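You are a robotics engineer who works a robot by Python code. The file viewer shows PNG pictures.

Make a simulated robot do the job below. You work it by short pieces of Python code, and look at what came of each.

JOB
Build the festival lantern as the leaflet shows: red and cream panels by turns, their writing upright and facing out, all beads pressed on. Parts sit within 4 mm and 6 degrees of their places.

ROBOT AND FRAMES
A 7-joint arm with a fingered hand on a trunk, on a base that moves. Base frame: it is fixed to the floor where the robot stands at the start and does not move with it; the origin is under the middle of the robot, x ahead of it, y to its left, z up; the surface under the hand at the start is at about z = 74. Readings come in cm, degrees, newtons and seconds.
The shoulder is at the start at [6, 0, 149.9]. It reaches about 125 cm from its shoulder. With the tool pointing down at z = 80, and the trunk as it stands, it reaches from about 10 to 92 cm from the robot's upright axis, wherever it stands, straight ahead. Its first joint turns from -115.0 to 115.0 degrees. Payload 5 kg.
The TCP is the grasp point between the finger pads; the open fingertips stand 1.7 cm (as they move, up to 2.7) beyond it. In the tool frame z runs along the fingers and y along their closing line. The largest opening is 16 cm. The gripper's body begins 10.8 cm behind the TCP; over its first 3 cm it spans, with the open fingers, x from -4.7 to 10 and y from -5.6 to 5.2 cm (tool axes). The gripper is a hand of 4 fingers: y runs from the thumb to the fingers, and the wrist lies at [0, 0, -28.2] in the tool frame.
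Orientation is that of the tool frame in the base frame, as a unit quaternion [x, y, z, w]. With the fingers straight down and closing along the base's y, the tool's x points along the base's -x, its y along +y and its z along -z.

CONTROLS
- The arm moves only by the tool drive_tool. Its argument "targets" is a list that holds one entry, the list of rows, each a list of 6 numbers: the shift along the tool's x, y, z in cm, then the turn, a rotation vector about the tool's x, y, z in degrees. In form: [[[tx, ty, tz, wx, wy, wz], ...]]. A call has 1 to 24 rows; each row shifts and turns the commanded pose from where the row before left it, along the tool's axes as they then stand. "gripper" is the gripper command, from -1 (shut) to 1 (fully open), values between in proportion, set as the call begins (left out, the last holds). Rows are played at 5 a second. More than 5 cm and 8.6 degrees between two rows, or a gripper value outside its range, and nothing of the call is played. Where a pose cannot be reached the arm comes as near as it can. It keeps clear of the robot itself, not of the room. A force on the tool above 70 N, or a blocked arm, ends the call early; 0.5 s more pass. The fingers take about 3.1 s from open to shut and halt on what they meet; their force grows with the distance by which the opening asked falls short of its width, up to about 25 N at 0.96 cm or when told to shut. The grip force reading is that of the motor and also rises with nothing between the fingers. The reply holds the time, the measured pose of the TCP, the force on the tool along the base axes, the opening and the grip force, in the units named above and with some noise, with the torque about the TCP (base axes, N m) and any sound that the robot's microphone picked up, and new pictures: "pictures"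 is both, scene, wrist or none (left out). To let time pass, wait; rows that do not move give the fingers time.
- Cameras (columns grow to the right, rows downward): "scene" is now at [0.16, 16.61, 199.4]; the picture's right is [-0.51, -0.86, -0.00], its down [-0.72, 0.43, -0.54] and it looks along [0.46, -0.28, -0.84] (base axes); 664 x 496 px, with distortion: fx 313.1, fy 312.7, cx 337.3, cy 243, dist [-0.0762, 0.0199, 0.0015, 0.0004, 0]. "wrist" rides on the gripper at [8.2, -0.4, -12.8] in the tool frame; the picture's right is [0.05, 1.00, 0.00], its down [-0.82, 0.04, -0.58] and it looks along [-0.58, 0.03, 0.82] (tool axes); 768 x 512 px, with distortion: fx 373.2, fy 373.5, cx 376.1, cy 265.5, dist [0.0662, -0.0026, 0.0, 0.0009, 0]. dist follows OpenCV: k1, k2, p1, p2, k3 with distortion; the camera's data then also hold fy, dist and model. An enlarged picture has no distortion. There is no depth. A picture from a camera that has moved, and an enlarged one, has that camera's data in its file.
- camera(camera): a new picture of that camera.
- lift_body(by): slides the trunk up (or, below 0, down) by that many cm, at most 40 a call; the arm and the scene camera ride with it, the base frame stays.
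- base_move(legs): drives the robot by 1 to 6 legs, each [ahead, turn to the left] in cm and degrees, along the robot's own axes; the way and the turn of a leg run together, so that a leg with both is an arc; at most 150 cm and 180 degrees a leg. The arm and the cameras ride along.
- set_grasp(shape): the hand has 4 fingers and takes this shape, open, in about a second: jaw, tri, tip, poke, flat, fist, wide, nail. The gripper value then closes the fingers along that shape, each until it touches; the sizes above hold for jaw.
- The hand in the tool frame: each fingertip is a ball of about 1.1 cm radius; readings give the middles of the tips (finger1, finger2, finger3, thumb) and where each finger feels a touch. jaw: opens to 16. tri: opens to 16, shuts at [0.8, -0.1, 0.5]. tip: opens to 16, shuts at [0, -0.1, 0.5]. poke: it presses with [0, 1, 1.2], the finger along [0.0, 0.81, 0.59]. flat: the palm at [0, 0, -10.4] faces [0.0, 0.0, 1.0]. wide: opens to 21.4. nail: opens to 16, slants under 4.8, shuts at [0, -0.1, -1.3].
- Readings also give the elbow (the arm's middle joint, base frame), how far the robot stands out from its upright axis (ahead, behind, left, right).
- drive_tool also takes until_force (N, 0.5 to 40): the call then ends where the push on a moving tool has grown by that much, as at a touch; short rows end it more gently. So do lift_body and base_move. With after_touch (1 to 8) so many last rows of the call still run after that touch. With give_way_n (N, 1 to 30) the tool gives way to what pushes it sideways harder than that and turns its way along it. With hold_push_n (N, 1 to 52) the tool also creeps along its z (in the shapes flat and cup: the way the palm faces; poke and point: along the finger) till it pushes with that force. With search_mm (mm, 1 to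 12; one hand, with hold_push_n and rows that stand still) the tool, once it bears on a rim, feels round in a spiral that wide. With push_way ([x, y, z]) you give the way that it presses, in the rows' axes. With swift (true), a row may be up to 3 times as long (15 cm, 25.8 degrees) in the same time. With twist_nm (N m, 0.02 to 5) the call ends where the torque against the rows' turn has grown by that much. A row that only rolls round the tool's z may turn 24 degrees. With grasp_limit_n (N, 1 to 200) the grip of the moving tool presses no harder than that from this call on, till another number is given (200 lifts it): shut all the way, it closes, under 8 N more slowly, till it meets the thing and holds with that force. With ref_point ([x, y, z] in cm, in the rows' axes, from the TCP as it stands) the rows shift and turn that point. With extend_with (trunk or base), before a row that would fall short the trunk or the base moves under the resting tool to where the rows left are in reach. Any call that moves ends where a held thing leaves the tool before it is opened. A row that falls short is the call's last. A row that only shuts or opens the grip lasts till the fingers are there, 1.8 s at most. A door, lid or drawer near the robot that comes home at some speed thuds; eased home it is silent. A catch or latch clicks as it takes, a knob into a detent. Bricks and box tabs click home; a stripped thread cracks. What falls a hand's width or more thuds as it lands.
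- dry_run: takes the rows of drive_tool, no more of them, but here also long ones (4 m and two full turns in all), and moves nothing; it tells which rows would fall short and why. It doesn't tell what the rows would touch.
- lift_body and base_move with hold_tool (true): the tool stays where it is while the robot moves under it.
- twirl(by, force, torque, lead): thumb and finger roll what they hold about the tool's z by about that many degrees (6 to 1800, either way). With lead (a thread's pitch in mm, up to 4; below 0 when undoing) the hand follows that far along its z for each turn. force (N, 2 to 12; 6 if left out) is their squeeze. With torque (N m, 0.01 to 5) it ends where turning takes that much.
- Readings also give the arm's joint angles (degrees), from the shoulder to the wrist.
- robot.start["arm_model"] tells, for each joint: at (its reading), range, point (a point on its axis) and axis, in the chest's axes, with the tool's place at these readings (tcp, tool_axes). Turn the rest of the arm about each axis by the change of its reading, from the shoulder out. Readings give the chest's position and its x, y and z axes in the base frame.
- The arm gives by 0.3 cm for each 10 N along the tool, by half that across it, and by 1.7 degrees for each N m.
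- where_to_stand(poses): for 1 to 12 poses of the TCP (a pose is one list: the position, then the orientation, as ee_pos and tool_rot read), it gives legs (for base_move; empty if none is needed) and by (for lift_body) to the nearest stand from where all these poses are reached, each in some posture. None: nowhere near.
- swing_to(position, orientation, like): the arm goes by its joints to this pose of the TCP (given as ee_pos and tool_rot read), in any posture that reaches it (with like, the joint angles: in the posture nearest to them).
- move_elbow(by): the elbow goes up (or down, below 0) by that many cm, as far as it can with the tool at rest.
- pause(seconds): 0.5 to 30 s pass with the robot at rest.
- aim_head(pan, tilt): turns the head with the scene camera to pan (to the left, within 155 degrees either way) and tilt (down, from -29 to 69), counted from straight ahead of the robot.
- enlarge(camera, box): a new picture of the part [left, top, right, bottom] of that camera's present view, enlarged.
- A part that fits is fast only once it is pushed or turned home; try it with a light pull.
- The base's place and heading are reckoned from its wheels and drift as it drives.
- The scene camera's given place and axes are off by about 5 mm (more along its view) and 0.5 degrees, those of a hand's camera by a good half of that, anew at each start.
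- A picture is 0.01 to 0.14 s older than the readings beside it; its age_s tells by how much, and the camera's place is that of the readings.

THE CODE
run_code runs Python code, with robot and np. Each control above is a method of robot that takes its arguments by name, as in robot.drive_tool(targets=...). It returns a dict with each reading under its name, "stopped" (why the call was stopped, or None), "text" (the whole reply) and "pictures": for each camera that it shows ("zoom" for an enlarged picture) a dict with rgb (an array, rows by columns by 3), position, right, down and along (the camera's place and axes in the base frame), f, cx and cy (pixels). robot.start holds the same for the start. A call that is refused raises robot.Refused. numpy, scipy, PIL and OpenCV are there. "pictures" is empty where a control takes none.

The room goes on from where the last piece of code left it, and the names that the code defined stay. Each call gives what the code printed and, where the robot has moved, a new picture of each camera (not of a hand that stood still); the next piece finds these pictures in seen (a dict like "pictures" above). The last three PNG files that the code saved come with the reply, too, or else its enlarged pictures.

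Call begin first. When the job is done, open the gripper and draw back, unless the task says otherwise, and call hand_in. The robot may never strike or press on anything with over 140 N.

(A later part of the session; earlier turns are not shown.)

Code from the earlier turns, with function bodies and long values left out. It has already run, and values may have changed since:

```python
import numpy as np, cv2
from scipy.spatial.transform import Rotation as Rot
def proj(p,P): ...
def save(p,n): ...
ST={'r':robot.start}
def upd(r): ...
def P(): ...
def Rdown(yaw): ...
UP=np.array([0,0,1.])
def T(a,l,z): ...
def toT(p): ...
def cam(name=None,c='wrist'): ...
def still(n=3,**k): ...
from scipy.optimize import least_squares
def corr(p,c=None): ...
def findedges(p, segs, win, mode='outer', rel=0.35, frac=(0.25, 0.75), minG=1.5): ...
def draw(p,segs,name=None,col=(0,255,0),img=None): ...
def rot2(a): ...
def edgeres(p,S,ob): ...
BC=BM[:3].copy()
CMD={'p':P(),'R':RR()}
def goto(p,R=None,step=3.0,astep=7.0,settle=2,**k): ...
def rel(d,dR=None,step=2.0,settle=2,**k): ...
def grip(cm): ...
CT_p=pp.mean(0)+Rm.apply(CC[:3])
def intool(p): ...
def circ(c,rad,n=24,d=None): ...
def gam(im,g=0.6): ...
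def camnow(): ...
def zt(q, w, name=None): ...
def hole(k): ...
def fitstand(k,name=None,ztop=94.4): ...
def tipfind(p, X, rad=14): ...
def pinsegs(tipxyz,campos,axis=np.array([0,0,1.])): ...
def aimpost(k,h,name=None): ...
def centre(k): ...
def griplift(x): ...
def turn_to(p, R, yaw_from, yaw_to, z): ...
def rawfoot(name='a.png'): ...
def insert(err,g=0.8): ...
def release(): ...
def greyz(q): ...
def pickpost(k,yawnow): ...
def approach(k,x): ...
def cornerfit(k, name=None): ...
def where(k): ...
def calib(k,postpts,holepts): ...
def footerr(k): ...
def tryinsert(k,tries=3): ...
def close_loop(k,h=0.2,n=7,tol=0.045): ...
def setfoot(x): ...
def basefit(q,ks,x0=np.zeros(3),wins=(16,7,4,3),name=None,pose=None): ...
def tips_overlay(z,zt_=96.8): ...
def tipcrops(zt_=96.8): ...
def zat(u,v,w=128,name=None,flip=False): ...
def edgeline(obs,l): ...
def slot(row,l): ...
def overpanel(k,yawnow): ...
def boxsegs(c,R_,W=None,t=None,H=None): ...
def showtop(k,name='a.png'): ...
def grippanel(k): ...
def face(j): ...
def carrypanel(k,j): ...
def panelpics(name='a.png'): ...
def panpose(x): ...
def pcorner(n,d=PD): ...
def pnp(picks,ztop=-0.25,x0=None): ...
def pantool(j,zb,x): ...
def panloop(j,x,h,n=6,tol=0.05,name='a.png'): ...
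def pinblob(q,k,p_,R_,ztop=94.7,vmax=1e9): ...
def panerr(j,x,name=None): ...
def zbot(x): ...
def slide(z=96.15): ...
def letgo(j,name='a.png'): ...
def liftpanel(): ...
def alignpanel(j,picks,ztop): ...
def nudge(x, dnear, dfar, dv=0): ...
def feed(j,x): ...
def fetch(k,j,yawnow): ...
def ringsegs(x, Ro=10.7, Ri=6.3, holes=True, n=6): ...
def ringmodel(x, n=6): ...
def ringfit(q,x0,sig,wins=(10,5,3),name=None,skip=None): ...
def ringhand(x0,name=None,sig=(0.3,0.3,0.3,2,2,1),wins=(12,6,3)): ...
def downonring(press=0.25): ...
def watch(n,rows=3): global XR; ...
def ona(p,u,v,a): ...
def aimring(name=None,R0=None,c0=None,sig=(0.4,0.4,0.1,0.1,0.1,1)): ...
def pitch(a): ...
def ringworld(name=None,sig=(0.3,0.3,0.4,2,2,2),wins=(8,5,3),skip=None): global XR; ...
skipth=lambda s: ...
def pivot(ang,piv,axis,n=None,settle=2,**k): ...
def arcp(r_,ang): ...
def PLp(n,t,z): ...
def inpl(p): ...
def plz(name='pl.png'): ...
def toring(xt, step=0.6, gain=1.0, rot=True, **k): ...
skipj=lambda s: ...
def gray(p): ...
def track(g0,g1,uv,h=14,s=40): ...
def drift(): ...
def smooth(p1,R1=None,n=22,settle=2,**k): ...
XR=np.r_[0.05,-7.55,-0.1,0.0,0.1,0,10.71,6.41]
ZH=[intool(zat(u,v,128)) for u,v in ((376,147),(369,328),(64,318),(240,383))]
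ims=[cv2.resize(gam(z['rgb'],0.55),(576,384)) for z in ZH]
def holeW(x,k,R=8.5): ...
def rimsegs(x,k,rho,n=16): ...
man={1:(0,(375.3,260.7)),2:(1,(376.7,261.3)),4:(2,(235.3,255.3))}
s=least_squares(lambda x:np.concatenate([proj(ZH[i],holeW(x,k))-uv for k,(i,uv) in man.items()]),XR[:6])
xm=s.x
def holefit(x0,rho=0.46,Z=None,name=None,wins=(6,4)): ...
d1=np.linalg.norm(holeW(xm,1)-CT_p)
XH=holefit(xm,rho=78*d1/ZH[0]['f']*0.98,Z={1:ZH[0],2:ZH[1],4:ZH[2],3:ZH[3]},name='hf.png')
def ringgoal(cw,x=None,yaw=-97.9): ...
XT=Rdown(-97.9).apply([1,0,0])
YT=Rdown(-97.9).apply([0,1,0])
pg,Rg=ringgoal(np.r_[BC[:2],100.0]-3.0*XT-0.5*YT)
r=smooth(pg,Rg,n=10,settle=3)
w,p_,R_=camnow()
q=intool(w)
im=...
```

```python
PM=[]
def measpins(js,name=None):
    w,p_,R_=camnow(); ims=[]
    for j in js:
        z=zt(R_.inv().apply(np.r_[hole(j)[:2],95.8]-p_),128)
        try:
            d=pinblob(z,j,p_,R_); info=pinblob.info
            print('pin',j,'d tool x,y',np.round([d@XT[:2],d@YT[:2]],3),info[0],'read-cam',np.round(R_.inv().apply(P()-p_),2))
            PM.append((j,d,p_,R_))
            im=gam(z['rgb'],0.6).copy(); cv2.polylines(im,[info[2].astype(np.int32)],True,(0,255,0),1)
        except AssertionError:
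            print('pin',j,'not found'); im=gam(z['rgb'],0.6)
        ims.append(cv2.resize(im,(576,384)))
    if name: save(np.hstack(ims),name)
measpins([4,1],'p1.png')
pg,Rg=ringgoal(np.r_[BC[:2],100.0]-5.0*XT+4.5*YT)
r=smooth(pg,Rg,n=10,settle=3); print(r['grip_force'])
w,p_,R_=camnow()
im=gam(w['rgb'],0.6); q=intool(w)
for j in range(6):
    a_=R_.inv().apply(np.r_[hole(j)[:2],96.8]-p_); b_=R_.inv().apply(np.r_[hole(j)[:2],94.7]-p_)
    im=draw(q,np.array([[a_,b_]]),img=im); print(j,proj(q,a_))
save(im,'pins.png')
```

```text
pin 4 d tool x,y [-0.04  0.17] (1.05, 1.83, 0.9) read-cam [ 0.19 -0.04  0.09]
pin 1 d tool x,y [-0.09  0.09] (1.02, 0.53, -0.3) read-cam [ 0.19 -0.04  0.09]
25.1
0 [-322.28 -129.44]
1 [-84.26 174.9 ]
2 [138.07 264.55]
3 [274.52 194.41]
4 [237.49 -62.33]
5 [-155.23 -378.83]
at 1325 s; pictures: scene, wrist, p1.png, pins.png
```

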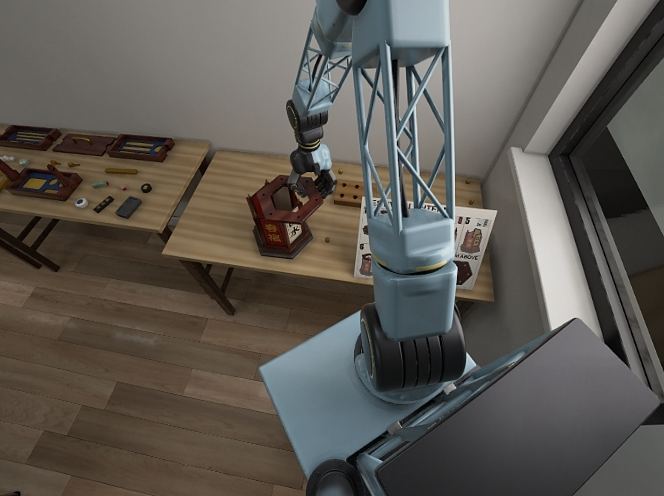

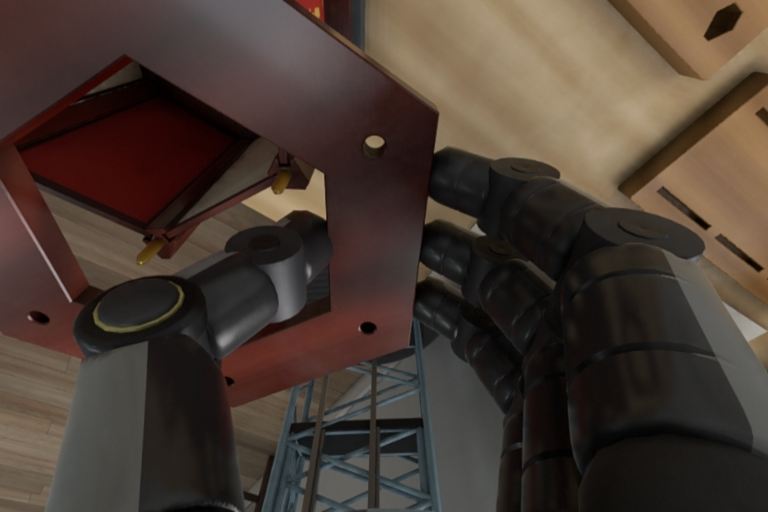

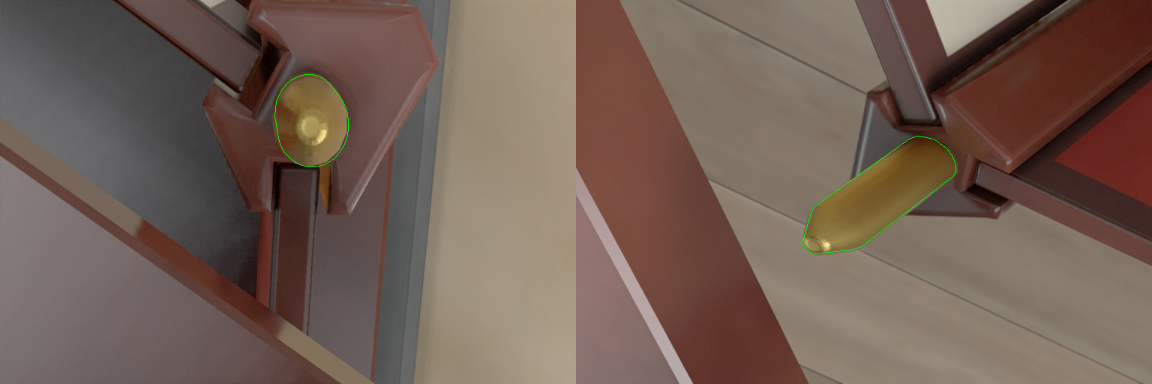

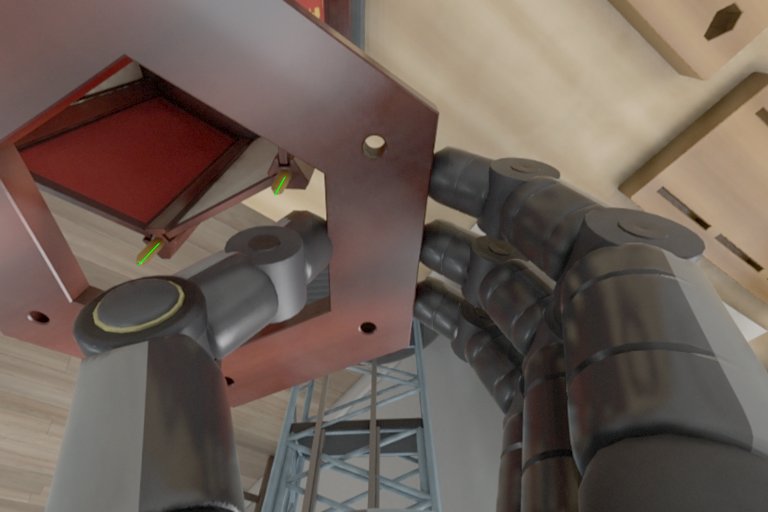

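```python
measpins([2,3],'p1.png')
D=np.mean([m[1] for m in PM],0); print('mean',D@XT[:2],D@YT[:2])
PC=BC[:2]+D
pg,Rg=ringgoal(np.r_[PC,99.2])
r=smooth(pg+0.8*UP,Rg,n=10,settle=1)
r=smooth(pg,Rg,n=4,settle=3,until_force=3); print(r['grip_force'],r['stopped'])
XH=holefit(XH,rho=0.45)
w,p_,R_=camnow(); print('ring centre - goal (tool axes)',R_.inv().apply(p_+R_.apply(XH[:3])-np.r_[PC,99.2]),'rot',np.degrees((Rdown(-97.9).inv()*R_*Rot.from_rotvec(np.radians(XH[3:6]))).as_rotvec()))
im=gam(w['rgb'],0.6); q=intool(w)
for j in range(6):
    a_=R_.inv().apply(np.r_[hole(j)[:2]+D,96.8]-p_); b_=R_.inv().apply(np.r_[hole(j)[:2]+D,94.7]-p_)
    im=draw(q,np.array([[a_,b_]]),img=im)
save(im,'pins.png')
z=zt(holeW(XH,1),128); save(gam(z['rgb'],0.55),'h1.png')
```

```text
pin 2 d tool x,y [0.07 0.03] (0.97, 0.71, -0.0) read-cam [ 0.19  0.04 -0.03]
pin 3 d tool x,y [0.1  0.06] (1.0, 1.53, 0.8) read-cam [ 0.19  0.04 -0.03]
mean 0.012404982199441774 0.08790969551113662
25.7 None
holefit [-0.04 -7.64  0.11 -1.07 -0.16 -0.17  0.45] med 0.13 {1: 16, 2: 16, 3: 7, 4: 16}
ring centre - goal (tool axes) [-0.04 -0.09  0.07] rot [-0.14 -0.05  0.15]
at 1329 s; pictures: scene, wrist, p1.png, pins.png, h1.png
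```

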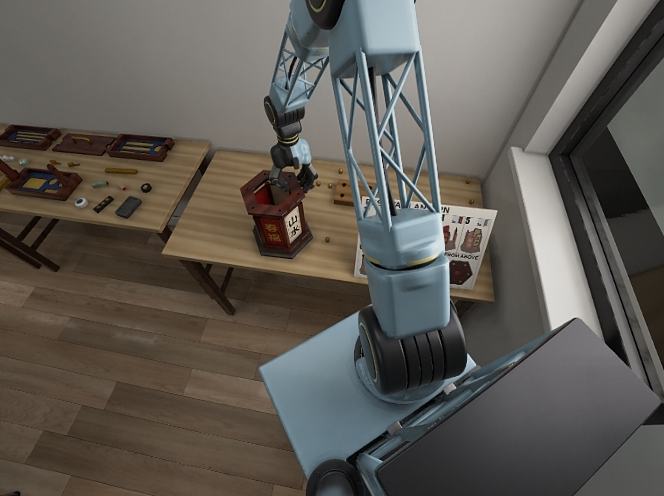

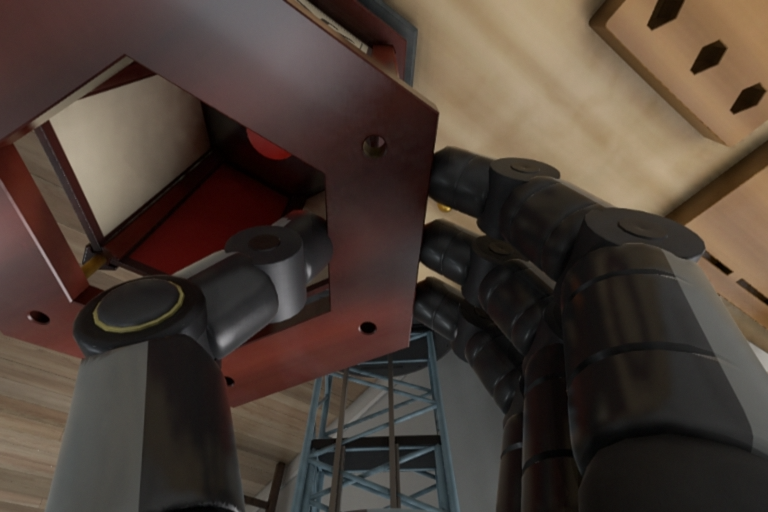

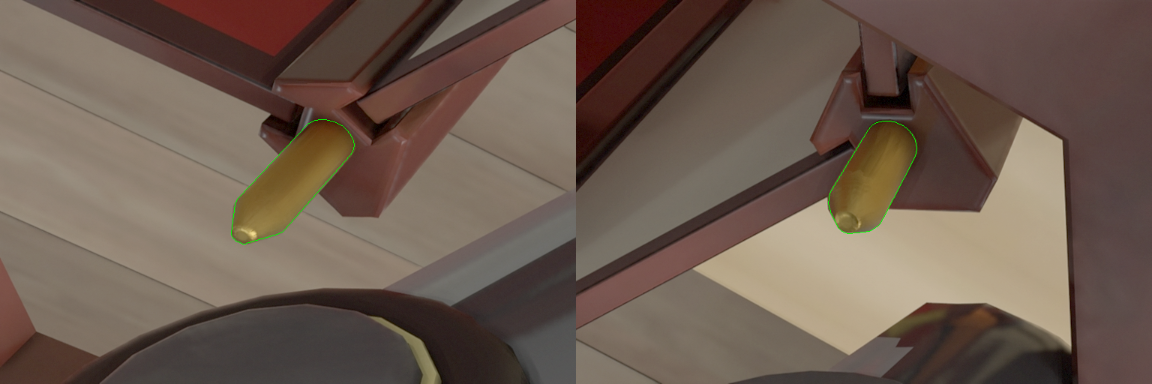

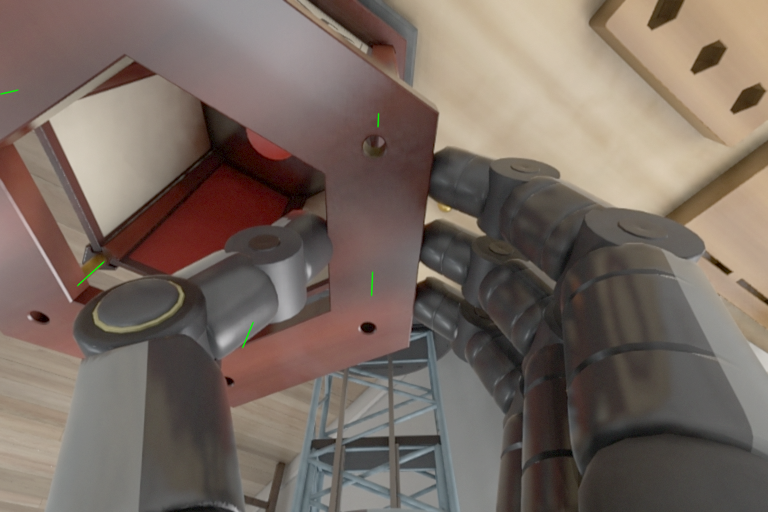

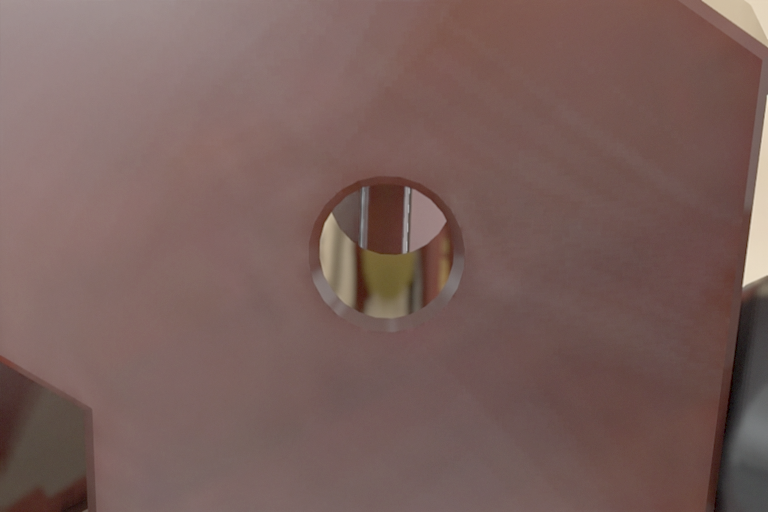

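```python
def ringerr(z):
    w,p_,R_=camnow(); ec=p_+R_.apply(XH[:3])-np.r_[PC,z]
    er=np.degrees((R_*Rot.from_rotvec(np.radians(XH[3:6]))*Rdown(-97.9).inv()).as_rotvec())
    print('ring centre err x,y,z',np.round([ec@XT,ec@YT,ec[2]],2),'rot',er.round(2),'F',ST['r']['wrist_force'],ST['r']['grip_force']); return ec,er,p_,R_
r=smooth(CMD['p']+0.03*XT+0.06*YT-0.9*UP,n=5,settle=3,until_force=2.5,gain=0); print(r['stopped'])
ec,er,p_,R_=ringerr(98.25)
z=zt(holeW(XH,1),96); im=gam(z['rgb'],0.55)
Rh=Rot.from_rotvec(np.radians(XH[3:6])); 
im=draw(z,circ(holeW(XH,1)+[0,0,1.2+0.25],0.1,12),img=im); im=draw(z,circ(holeW(XH,1)+[0,0,1.2+0.7],0.29,16),img=im)
z2=zt(holeW(XH,4)+[0,0,2.6],128); im2=gam(z2['rgb'],0.55)
for h,r_ in ((1.45+2.1,0.29),(1.45+1.2,0.29)): im2=draw(z2,circ(holeW(XH,4)+Rh.apply([0,0,h]),r_,16),img=im2)
save(np.hstack([im,im2]),'h1.png')
```

```text
None
ring centre err x,y,z [-0.23 -0.01 -0.07] rot [-0.22 -0.01 -0.07] F [-0.5, 0.0, -2.3] 25.1
at 1331 s; pictures: scene, wrist, h1.png
```

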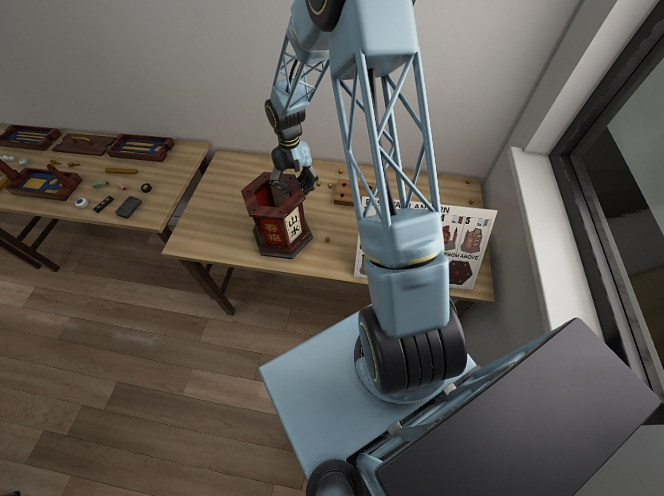

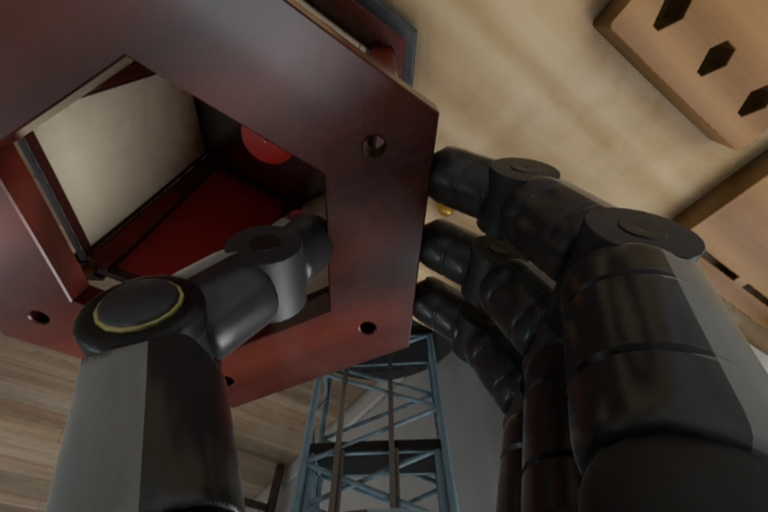

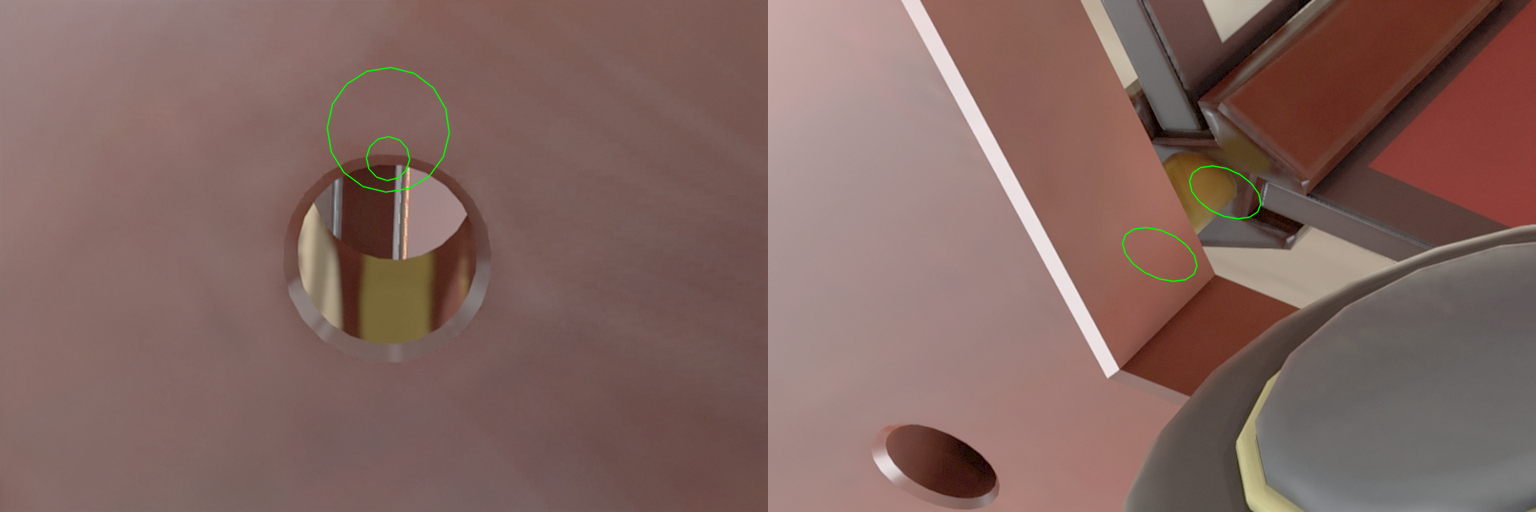

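```python
def lookpins(zt_top):
    ec,er,p_,R_=ringerr(zt_top); dz=zt_top+ec[2]-96.8
    Rh=Rot.from_rotvec(np.radians(XH[3:6]))
    z=zt(holeW(XH,1),96); im=gam(z['rgb'],0.55)
    im=draw(z,circ(holeW(XH,1)+[0,0,dz],0.1,12),img=im); im=draw(z,circ(holeW(XH,1)+[0,0,dz+0.45],0.29,16),img=im)
    z2=zt(holeW(XH,4)+[0,0,2.0],128); im2=gam(z2['rgb'],0.55)
    im2=draw(z2,circ(holeW(XH,4)+Rh.apply([0,0,dz+2.1]),0.29,16),img=im2)
    save(np.hstack([im,im2]),'h1.png'); return ec,er
r=smooth(CMD['p']+0.17*XT,n=3,settle=3,until_force=2.5,gain=0); print(r['stopped'])
ec,er=lookpins(98.25)
```

```text
None
ring centre err x,y,z [ 0.11  0.19 -0.16] rot [-0.15 -0.09 -0.05] F [0.5, -1.3, -1.2] 25.2
at 1332 s; pictures: scene, wrist, h1.png
```

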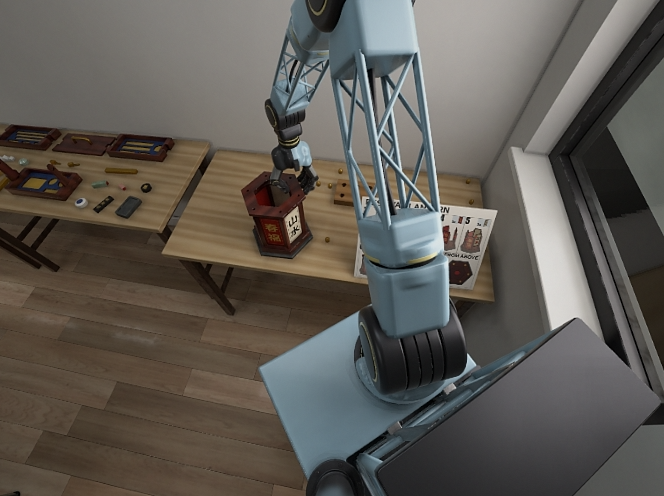

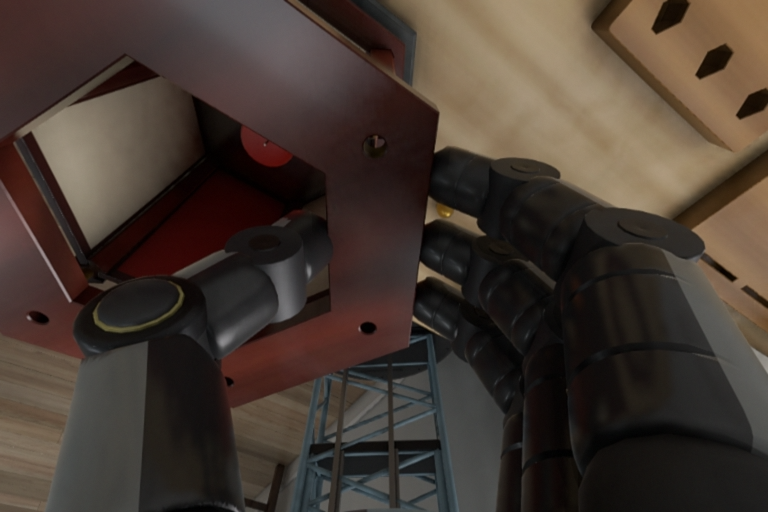

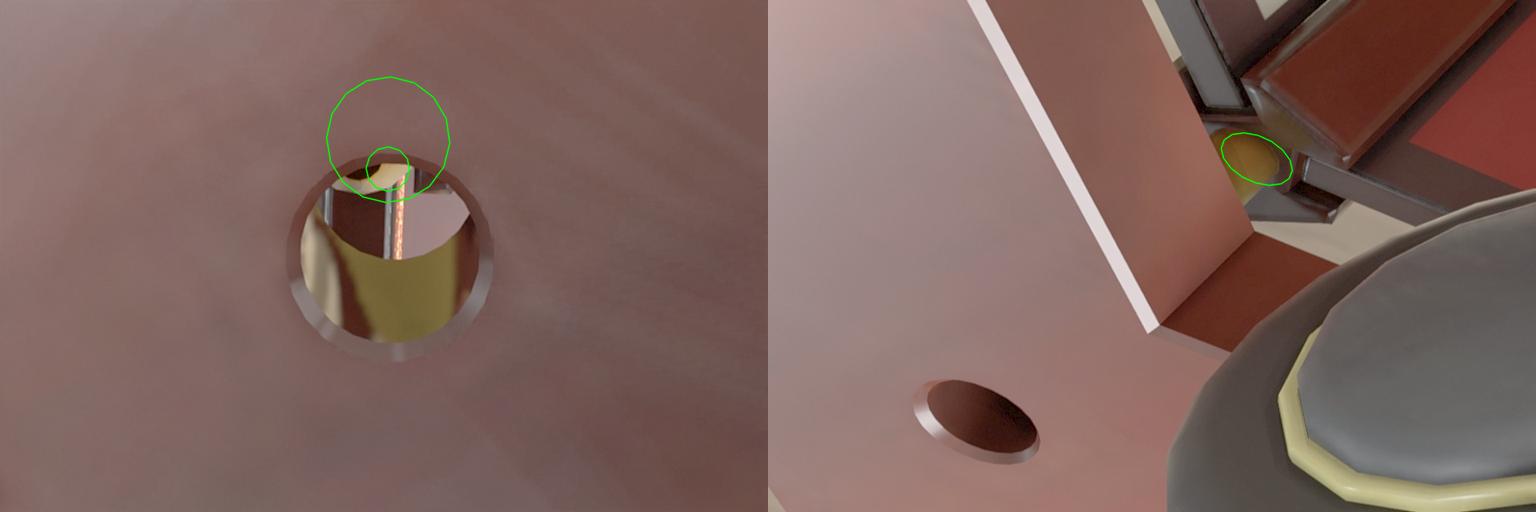

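```python
r=rel(-0.07*YT+0.03*XT,settle=2)
r=rel([0,0,-0.9],step=0.1,settle=2,until_force=3.5); print(r['stopped'],r['wrist_force'],r['wrist_torque'],r['grip_force'],r.get('touch')); drift()
ec,er=lookpins(97.2)
```

```text
None [0.7, -0.3, -2.7] [-0.17, -0.02, -0.01] 25.1 [[2.98, 1.63, 0.66], [0.02, 1.81, 0.7], [-3.01, 1.79, 0.58], [-0.04, -1.99, 0.36]]
drift [[6.26, -7.17, 0.86], [34.31, 17.24, 0.55], [-1.06, 12.06, 0.45], [-1.3, 0.35, 0.88]]
ring centre err x,y,z [ 0.1   0.05 -0.03] rot [-0.17  0.07 -0.05] F [0.7, -0.3, -2.7] 25.1
at 1336 s; pictures: scene, wrist, h1.png
```

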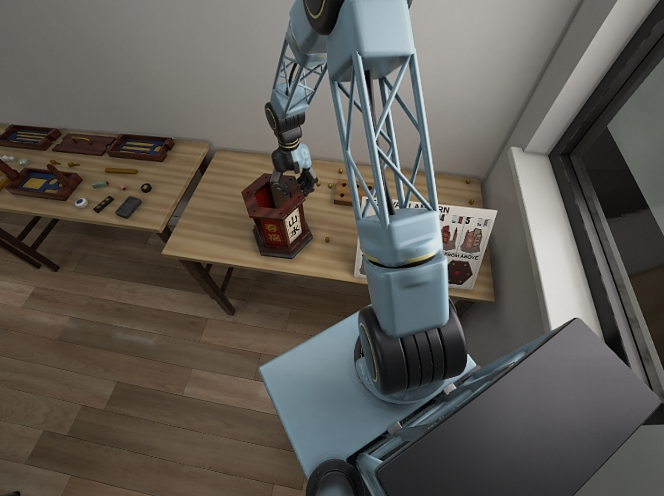

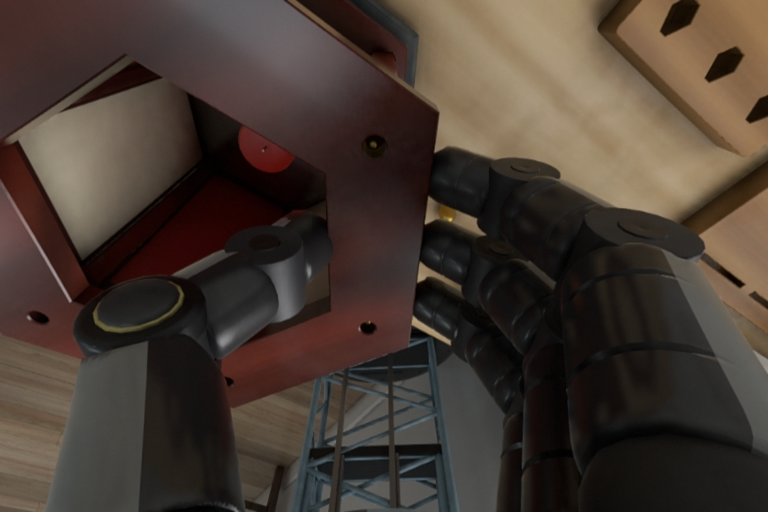

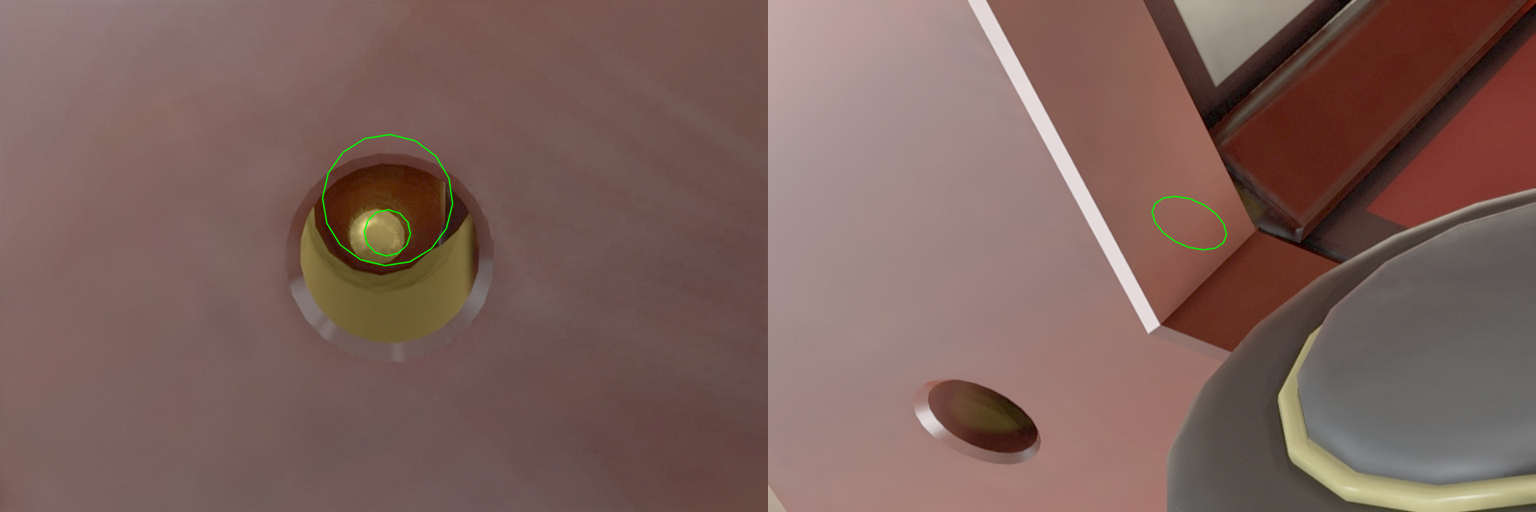

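```python
r=rel([0,0,-1.7],step=0.1,settle=0,until_force=4); print(r['stopped'])
r=still(3); print(r['mean force'],r['wrist_torque'],r['grip_force'],r.get('touch')); drift()
XH=holefit(XH,rho=0.45)
ec,er,p_,R_=ringerr(95.9)
```

```text
STOPPED/RESYNC: stopped in row 18: the force on the tool changed by as much as was asked; the commanded pose now lies on the row's line, as far along as the tool got [ 0.2   0.04  0.26 -0.04  0.01 -0.07] []
stopped in row 18: the force on the tool changed by as much as was asked; the commanded pose now lies on the row's line, as far along as the tool got
[-0.68, 0.19, -1.71] [-0.09, 0.0, -0.02] 25.3 [[3.01, 1.77, 0.61], [-0.06, 1.78, 0.72], [-2.99, 1.8, 0.53], [0.02, -1.91, 0.45]]
drift [[-0.51, -9.86, 0.78], [33.95, 17.84, 0.54], [-1.91, -1.18, 0.54], [-3.64, -1.31, 0.74]]
holefit [-0.04 -7.64  0.1  -1.03 -0.27 -0.12  0.45] med 0.52 {1: 16, 2: 16, 3: 7, 4: 16}
ring centre err x,y,z [ 0.25 -0.02 -0.01] rot [-0.12  0.11 -0.03] F [0.6, -0.3, -1.4] 25.3
at 1341 s; pictures: scene, wrist, 1714_zoom.png, 1715_zoom.png, 1716_zoom.png
```

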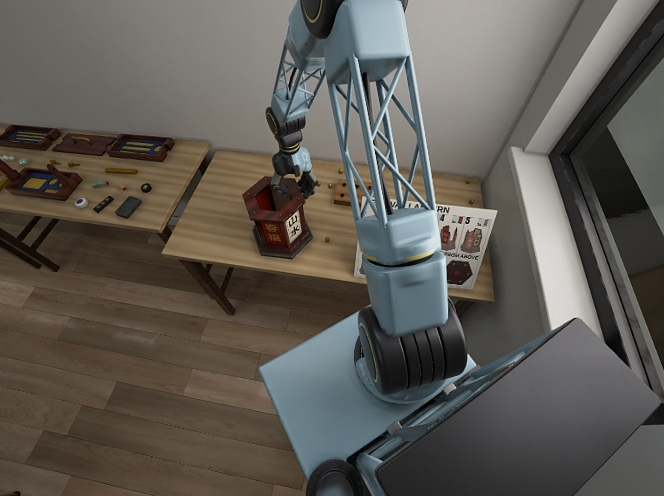

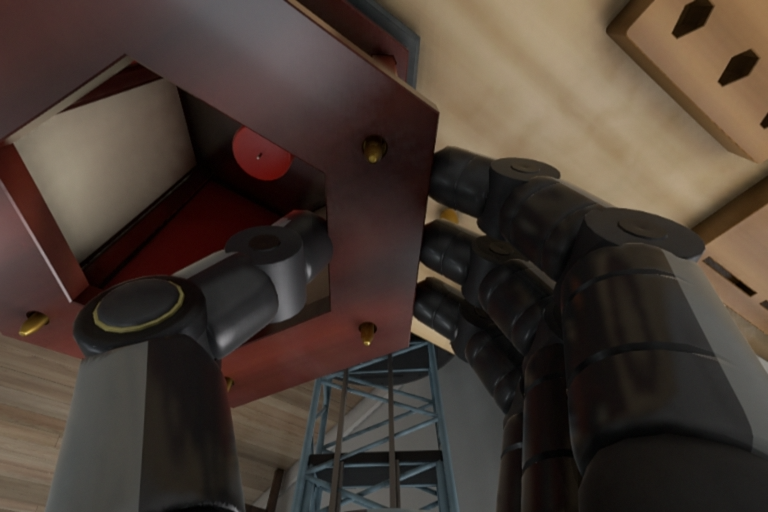

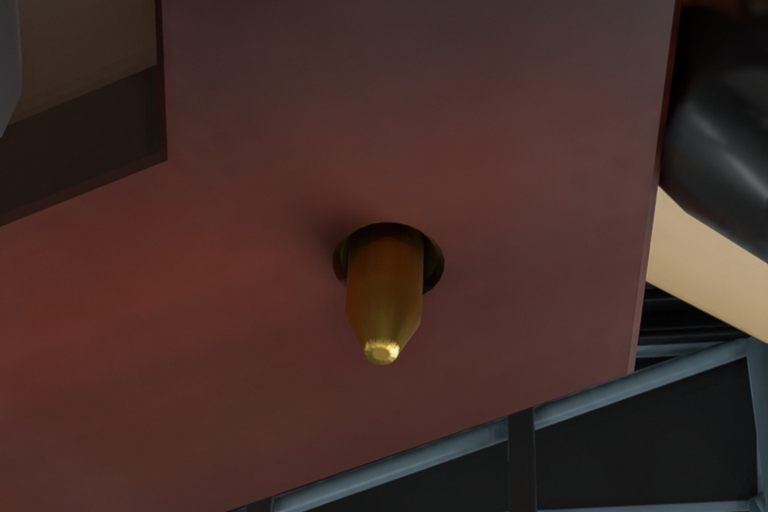

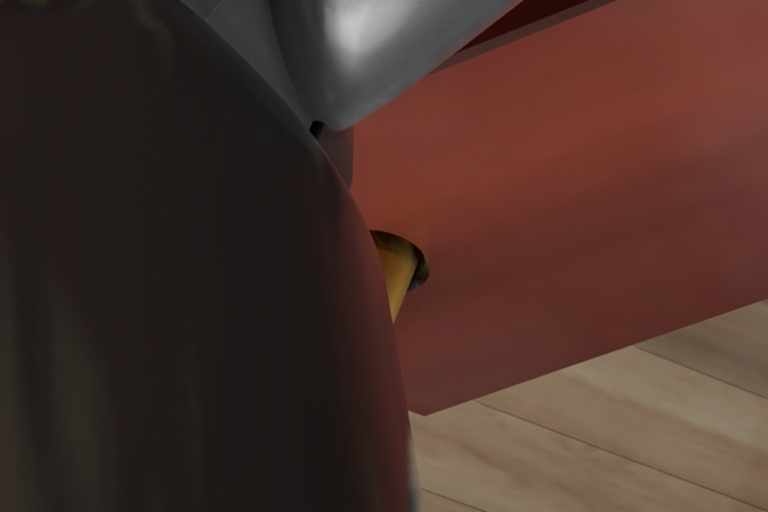

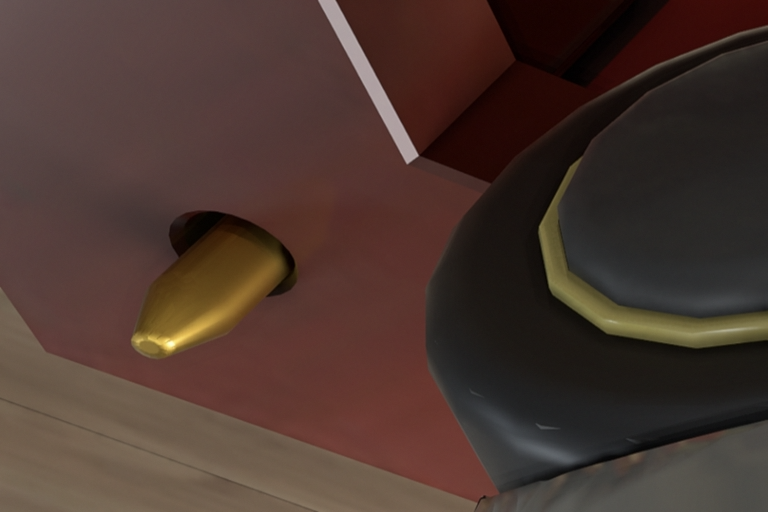

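```python
r=still(5,gripper=grip(5.2)); print(r['finger_gap'],r['mean force'],r.get('touch'))
r=rel([0,0,4],step=0.5,settle=0,until_force=4); print(r['stopped'])
r=rel([0,0,3],step=1.5,settle=0)
r=upd(robot.set_grasp(shape='tip'))
r=goto(np.r_[PC,104]-1.5*XT,Rdown(-97.9),step=1.5,settle=3)
w,p_,R_=camnow(); RC=np.r_[PC,95.9]
XR=np.r_[R_.inv().apply(RC-p_),np.degrees((R_.inv()*Rdown(-97.9)).as_rotvec()),10.71,6.41]
c,Rr,V,w,p_,R_=ringworld('ring.png',sig=(0.3,0.3,0.3,2,2,2)); print(toT(c),toT(RC))
```

```text
5.17 [0.1, -0.06, 0.0] None
None
ring [ 2.02  0.07  7.93 -0.24 -0.12 -0.31 10.71  6.41] med 0.115 n 29
centre [54.59 43.96 96.15] tcp [ 52.85  42.96 104.09] vertex bottoms z [94.9  94.92 94.97 95.   94.98 94.93]
[54.59 43.96 96.15] [54.56 43.69 95.9 ]
at 1349 s; pictures: scene, wrist, ring.png
```

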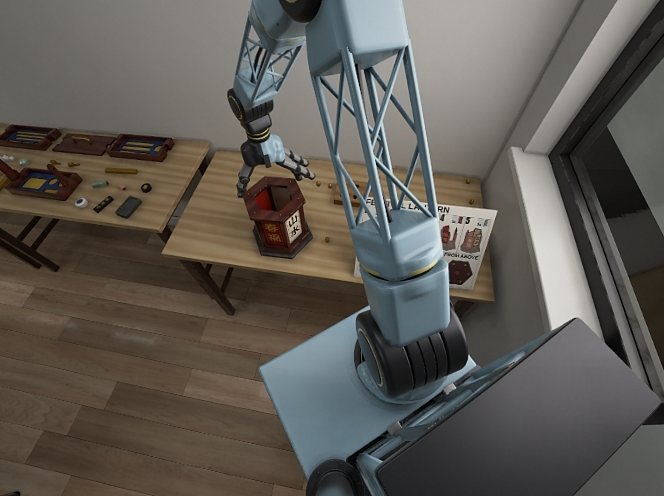

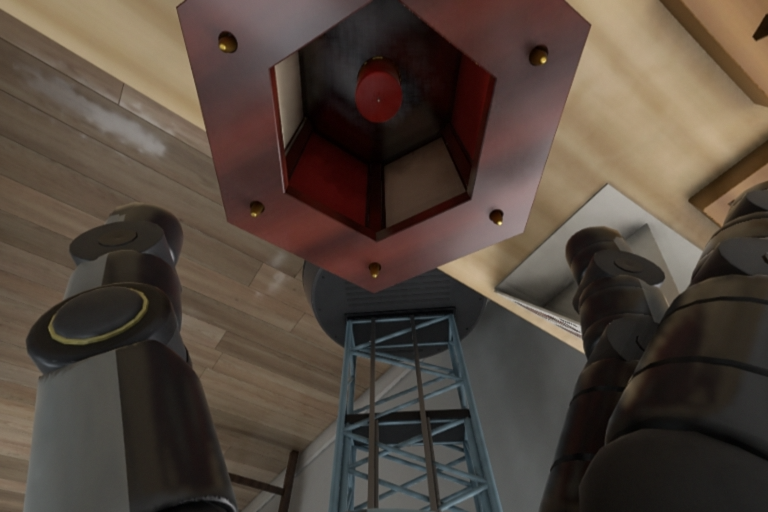

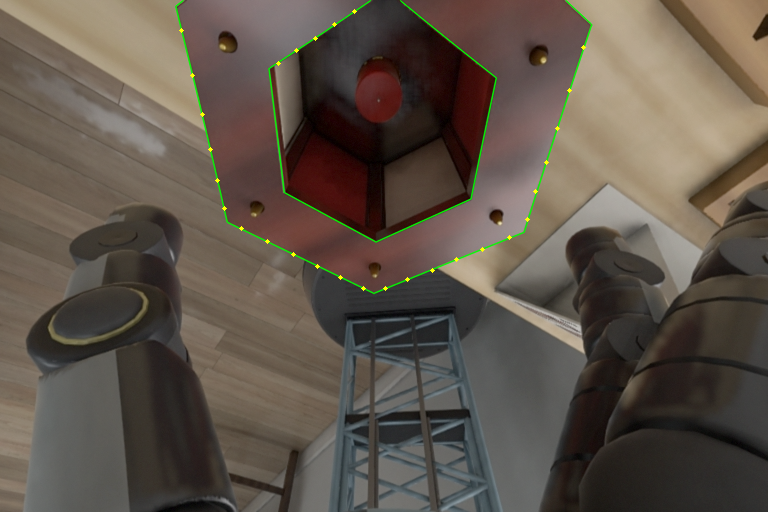

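```python
r=still(6,gripper=grip(4.0))
r=goto(T(84,36,104),Rdown(-127.9+0),step=2.5,astep=5,settle=0)
r=goto(T(86,33,83),Rdown(-127.9),step=2.0,settle=3,until_force=5); print(r['stopped'])
w=corr(cam()); im=gam(w['rgb'],0.7)
BD=[T(82.3,34.8,74),T(81.9,29.5,74),T(91.5,27.3,74),T(54.45,26.2,74),T(82.5,-30.7,74),T(94.6,-30.3,74)]
for b in BD[:4]: im=draw(w,circ(b,0.9),img=im); print(proj(w,b))
save(im,'b.png')
```

```text
None
[349.31 222.29]
[428.8  231.25]
[498.52  68.66]
[425.78 453.37]
at 1365 s; pictures: scene, wrist, b.png
```

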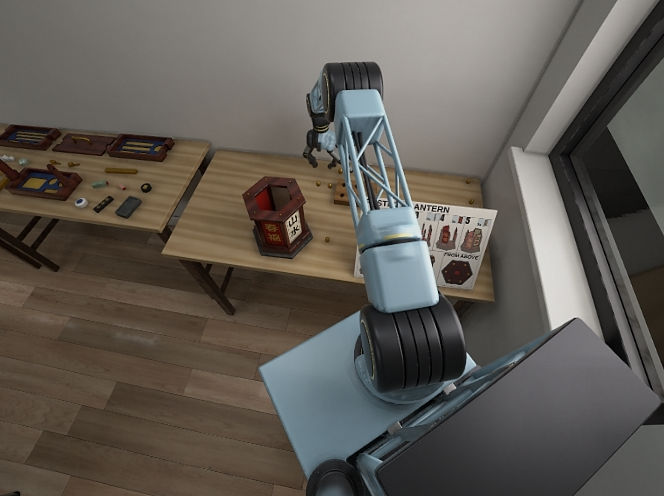

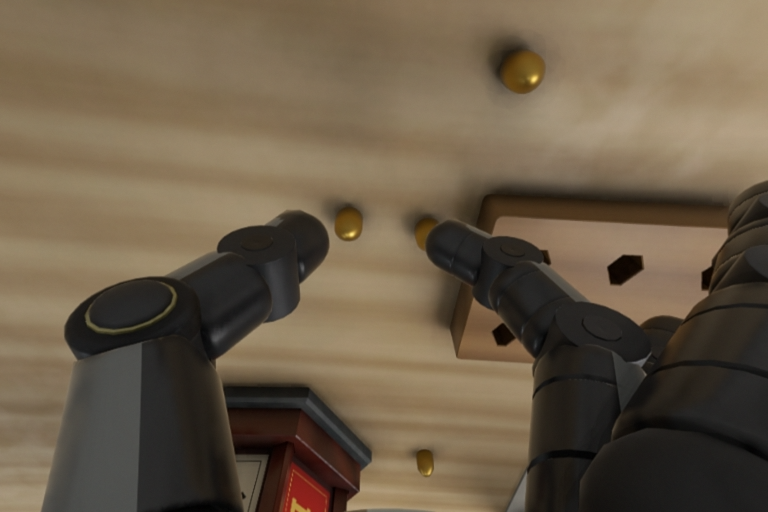

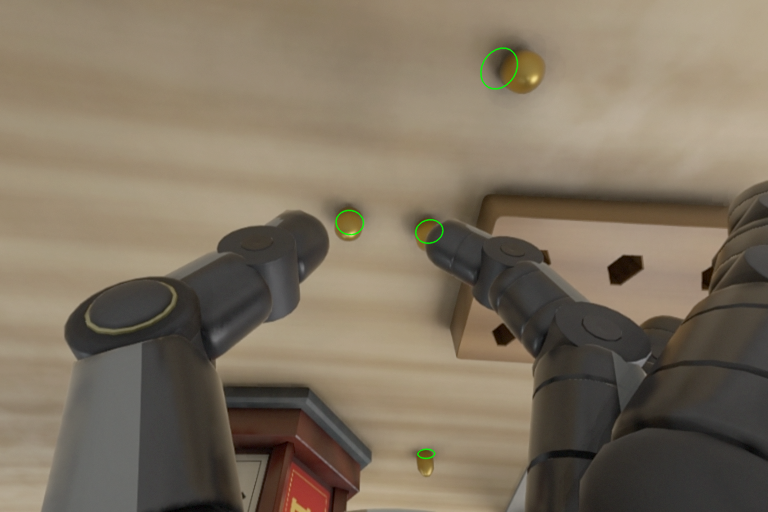

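```python
ZB=[corr(zat(u,v,w_)) for u,v,w_ in ((349,224,96),(520,70,128),(426,462,64),(428,232,96))]
ims=[gam(z['rgb'],0.7) for z in ZB]
save(np.vstack([np.hstack(ims[:2]),np.hstack(ims[2:])]),'beads.png')
for z,b in zip(ZB,(BD[0],BD[2],BD[3])):
    dv=b-z['position']; print(z['f'],np.linalg.norm(dv),np.degrees(np.arccos(-dv[2]/np.linalg.norm(dv))))
```

```text
2991.8 24.75400975485188 29.01718222864129
2306.2 22.740157265126605 17.83974414983508
4547.3 45.92799629927029 61.8800395033229
at 1365 s; pictures: beads.png
```

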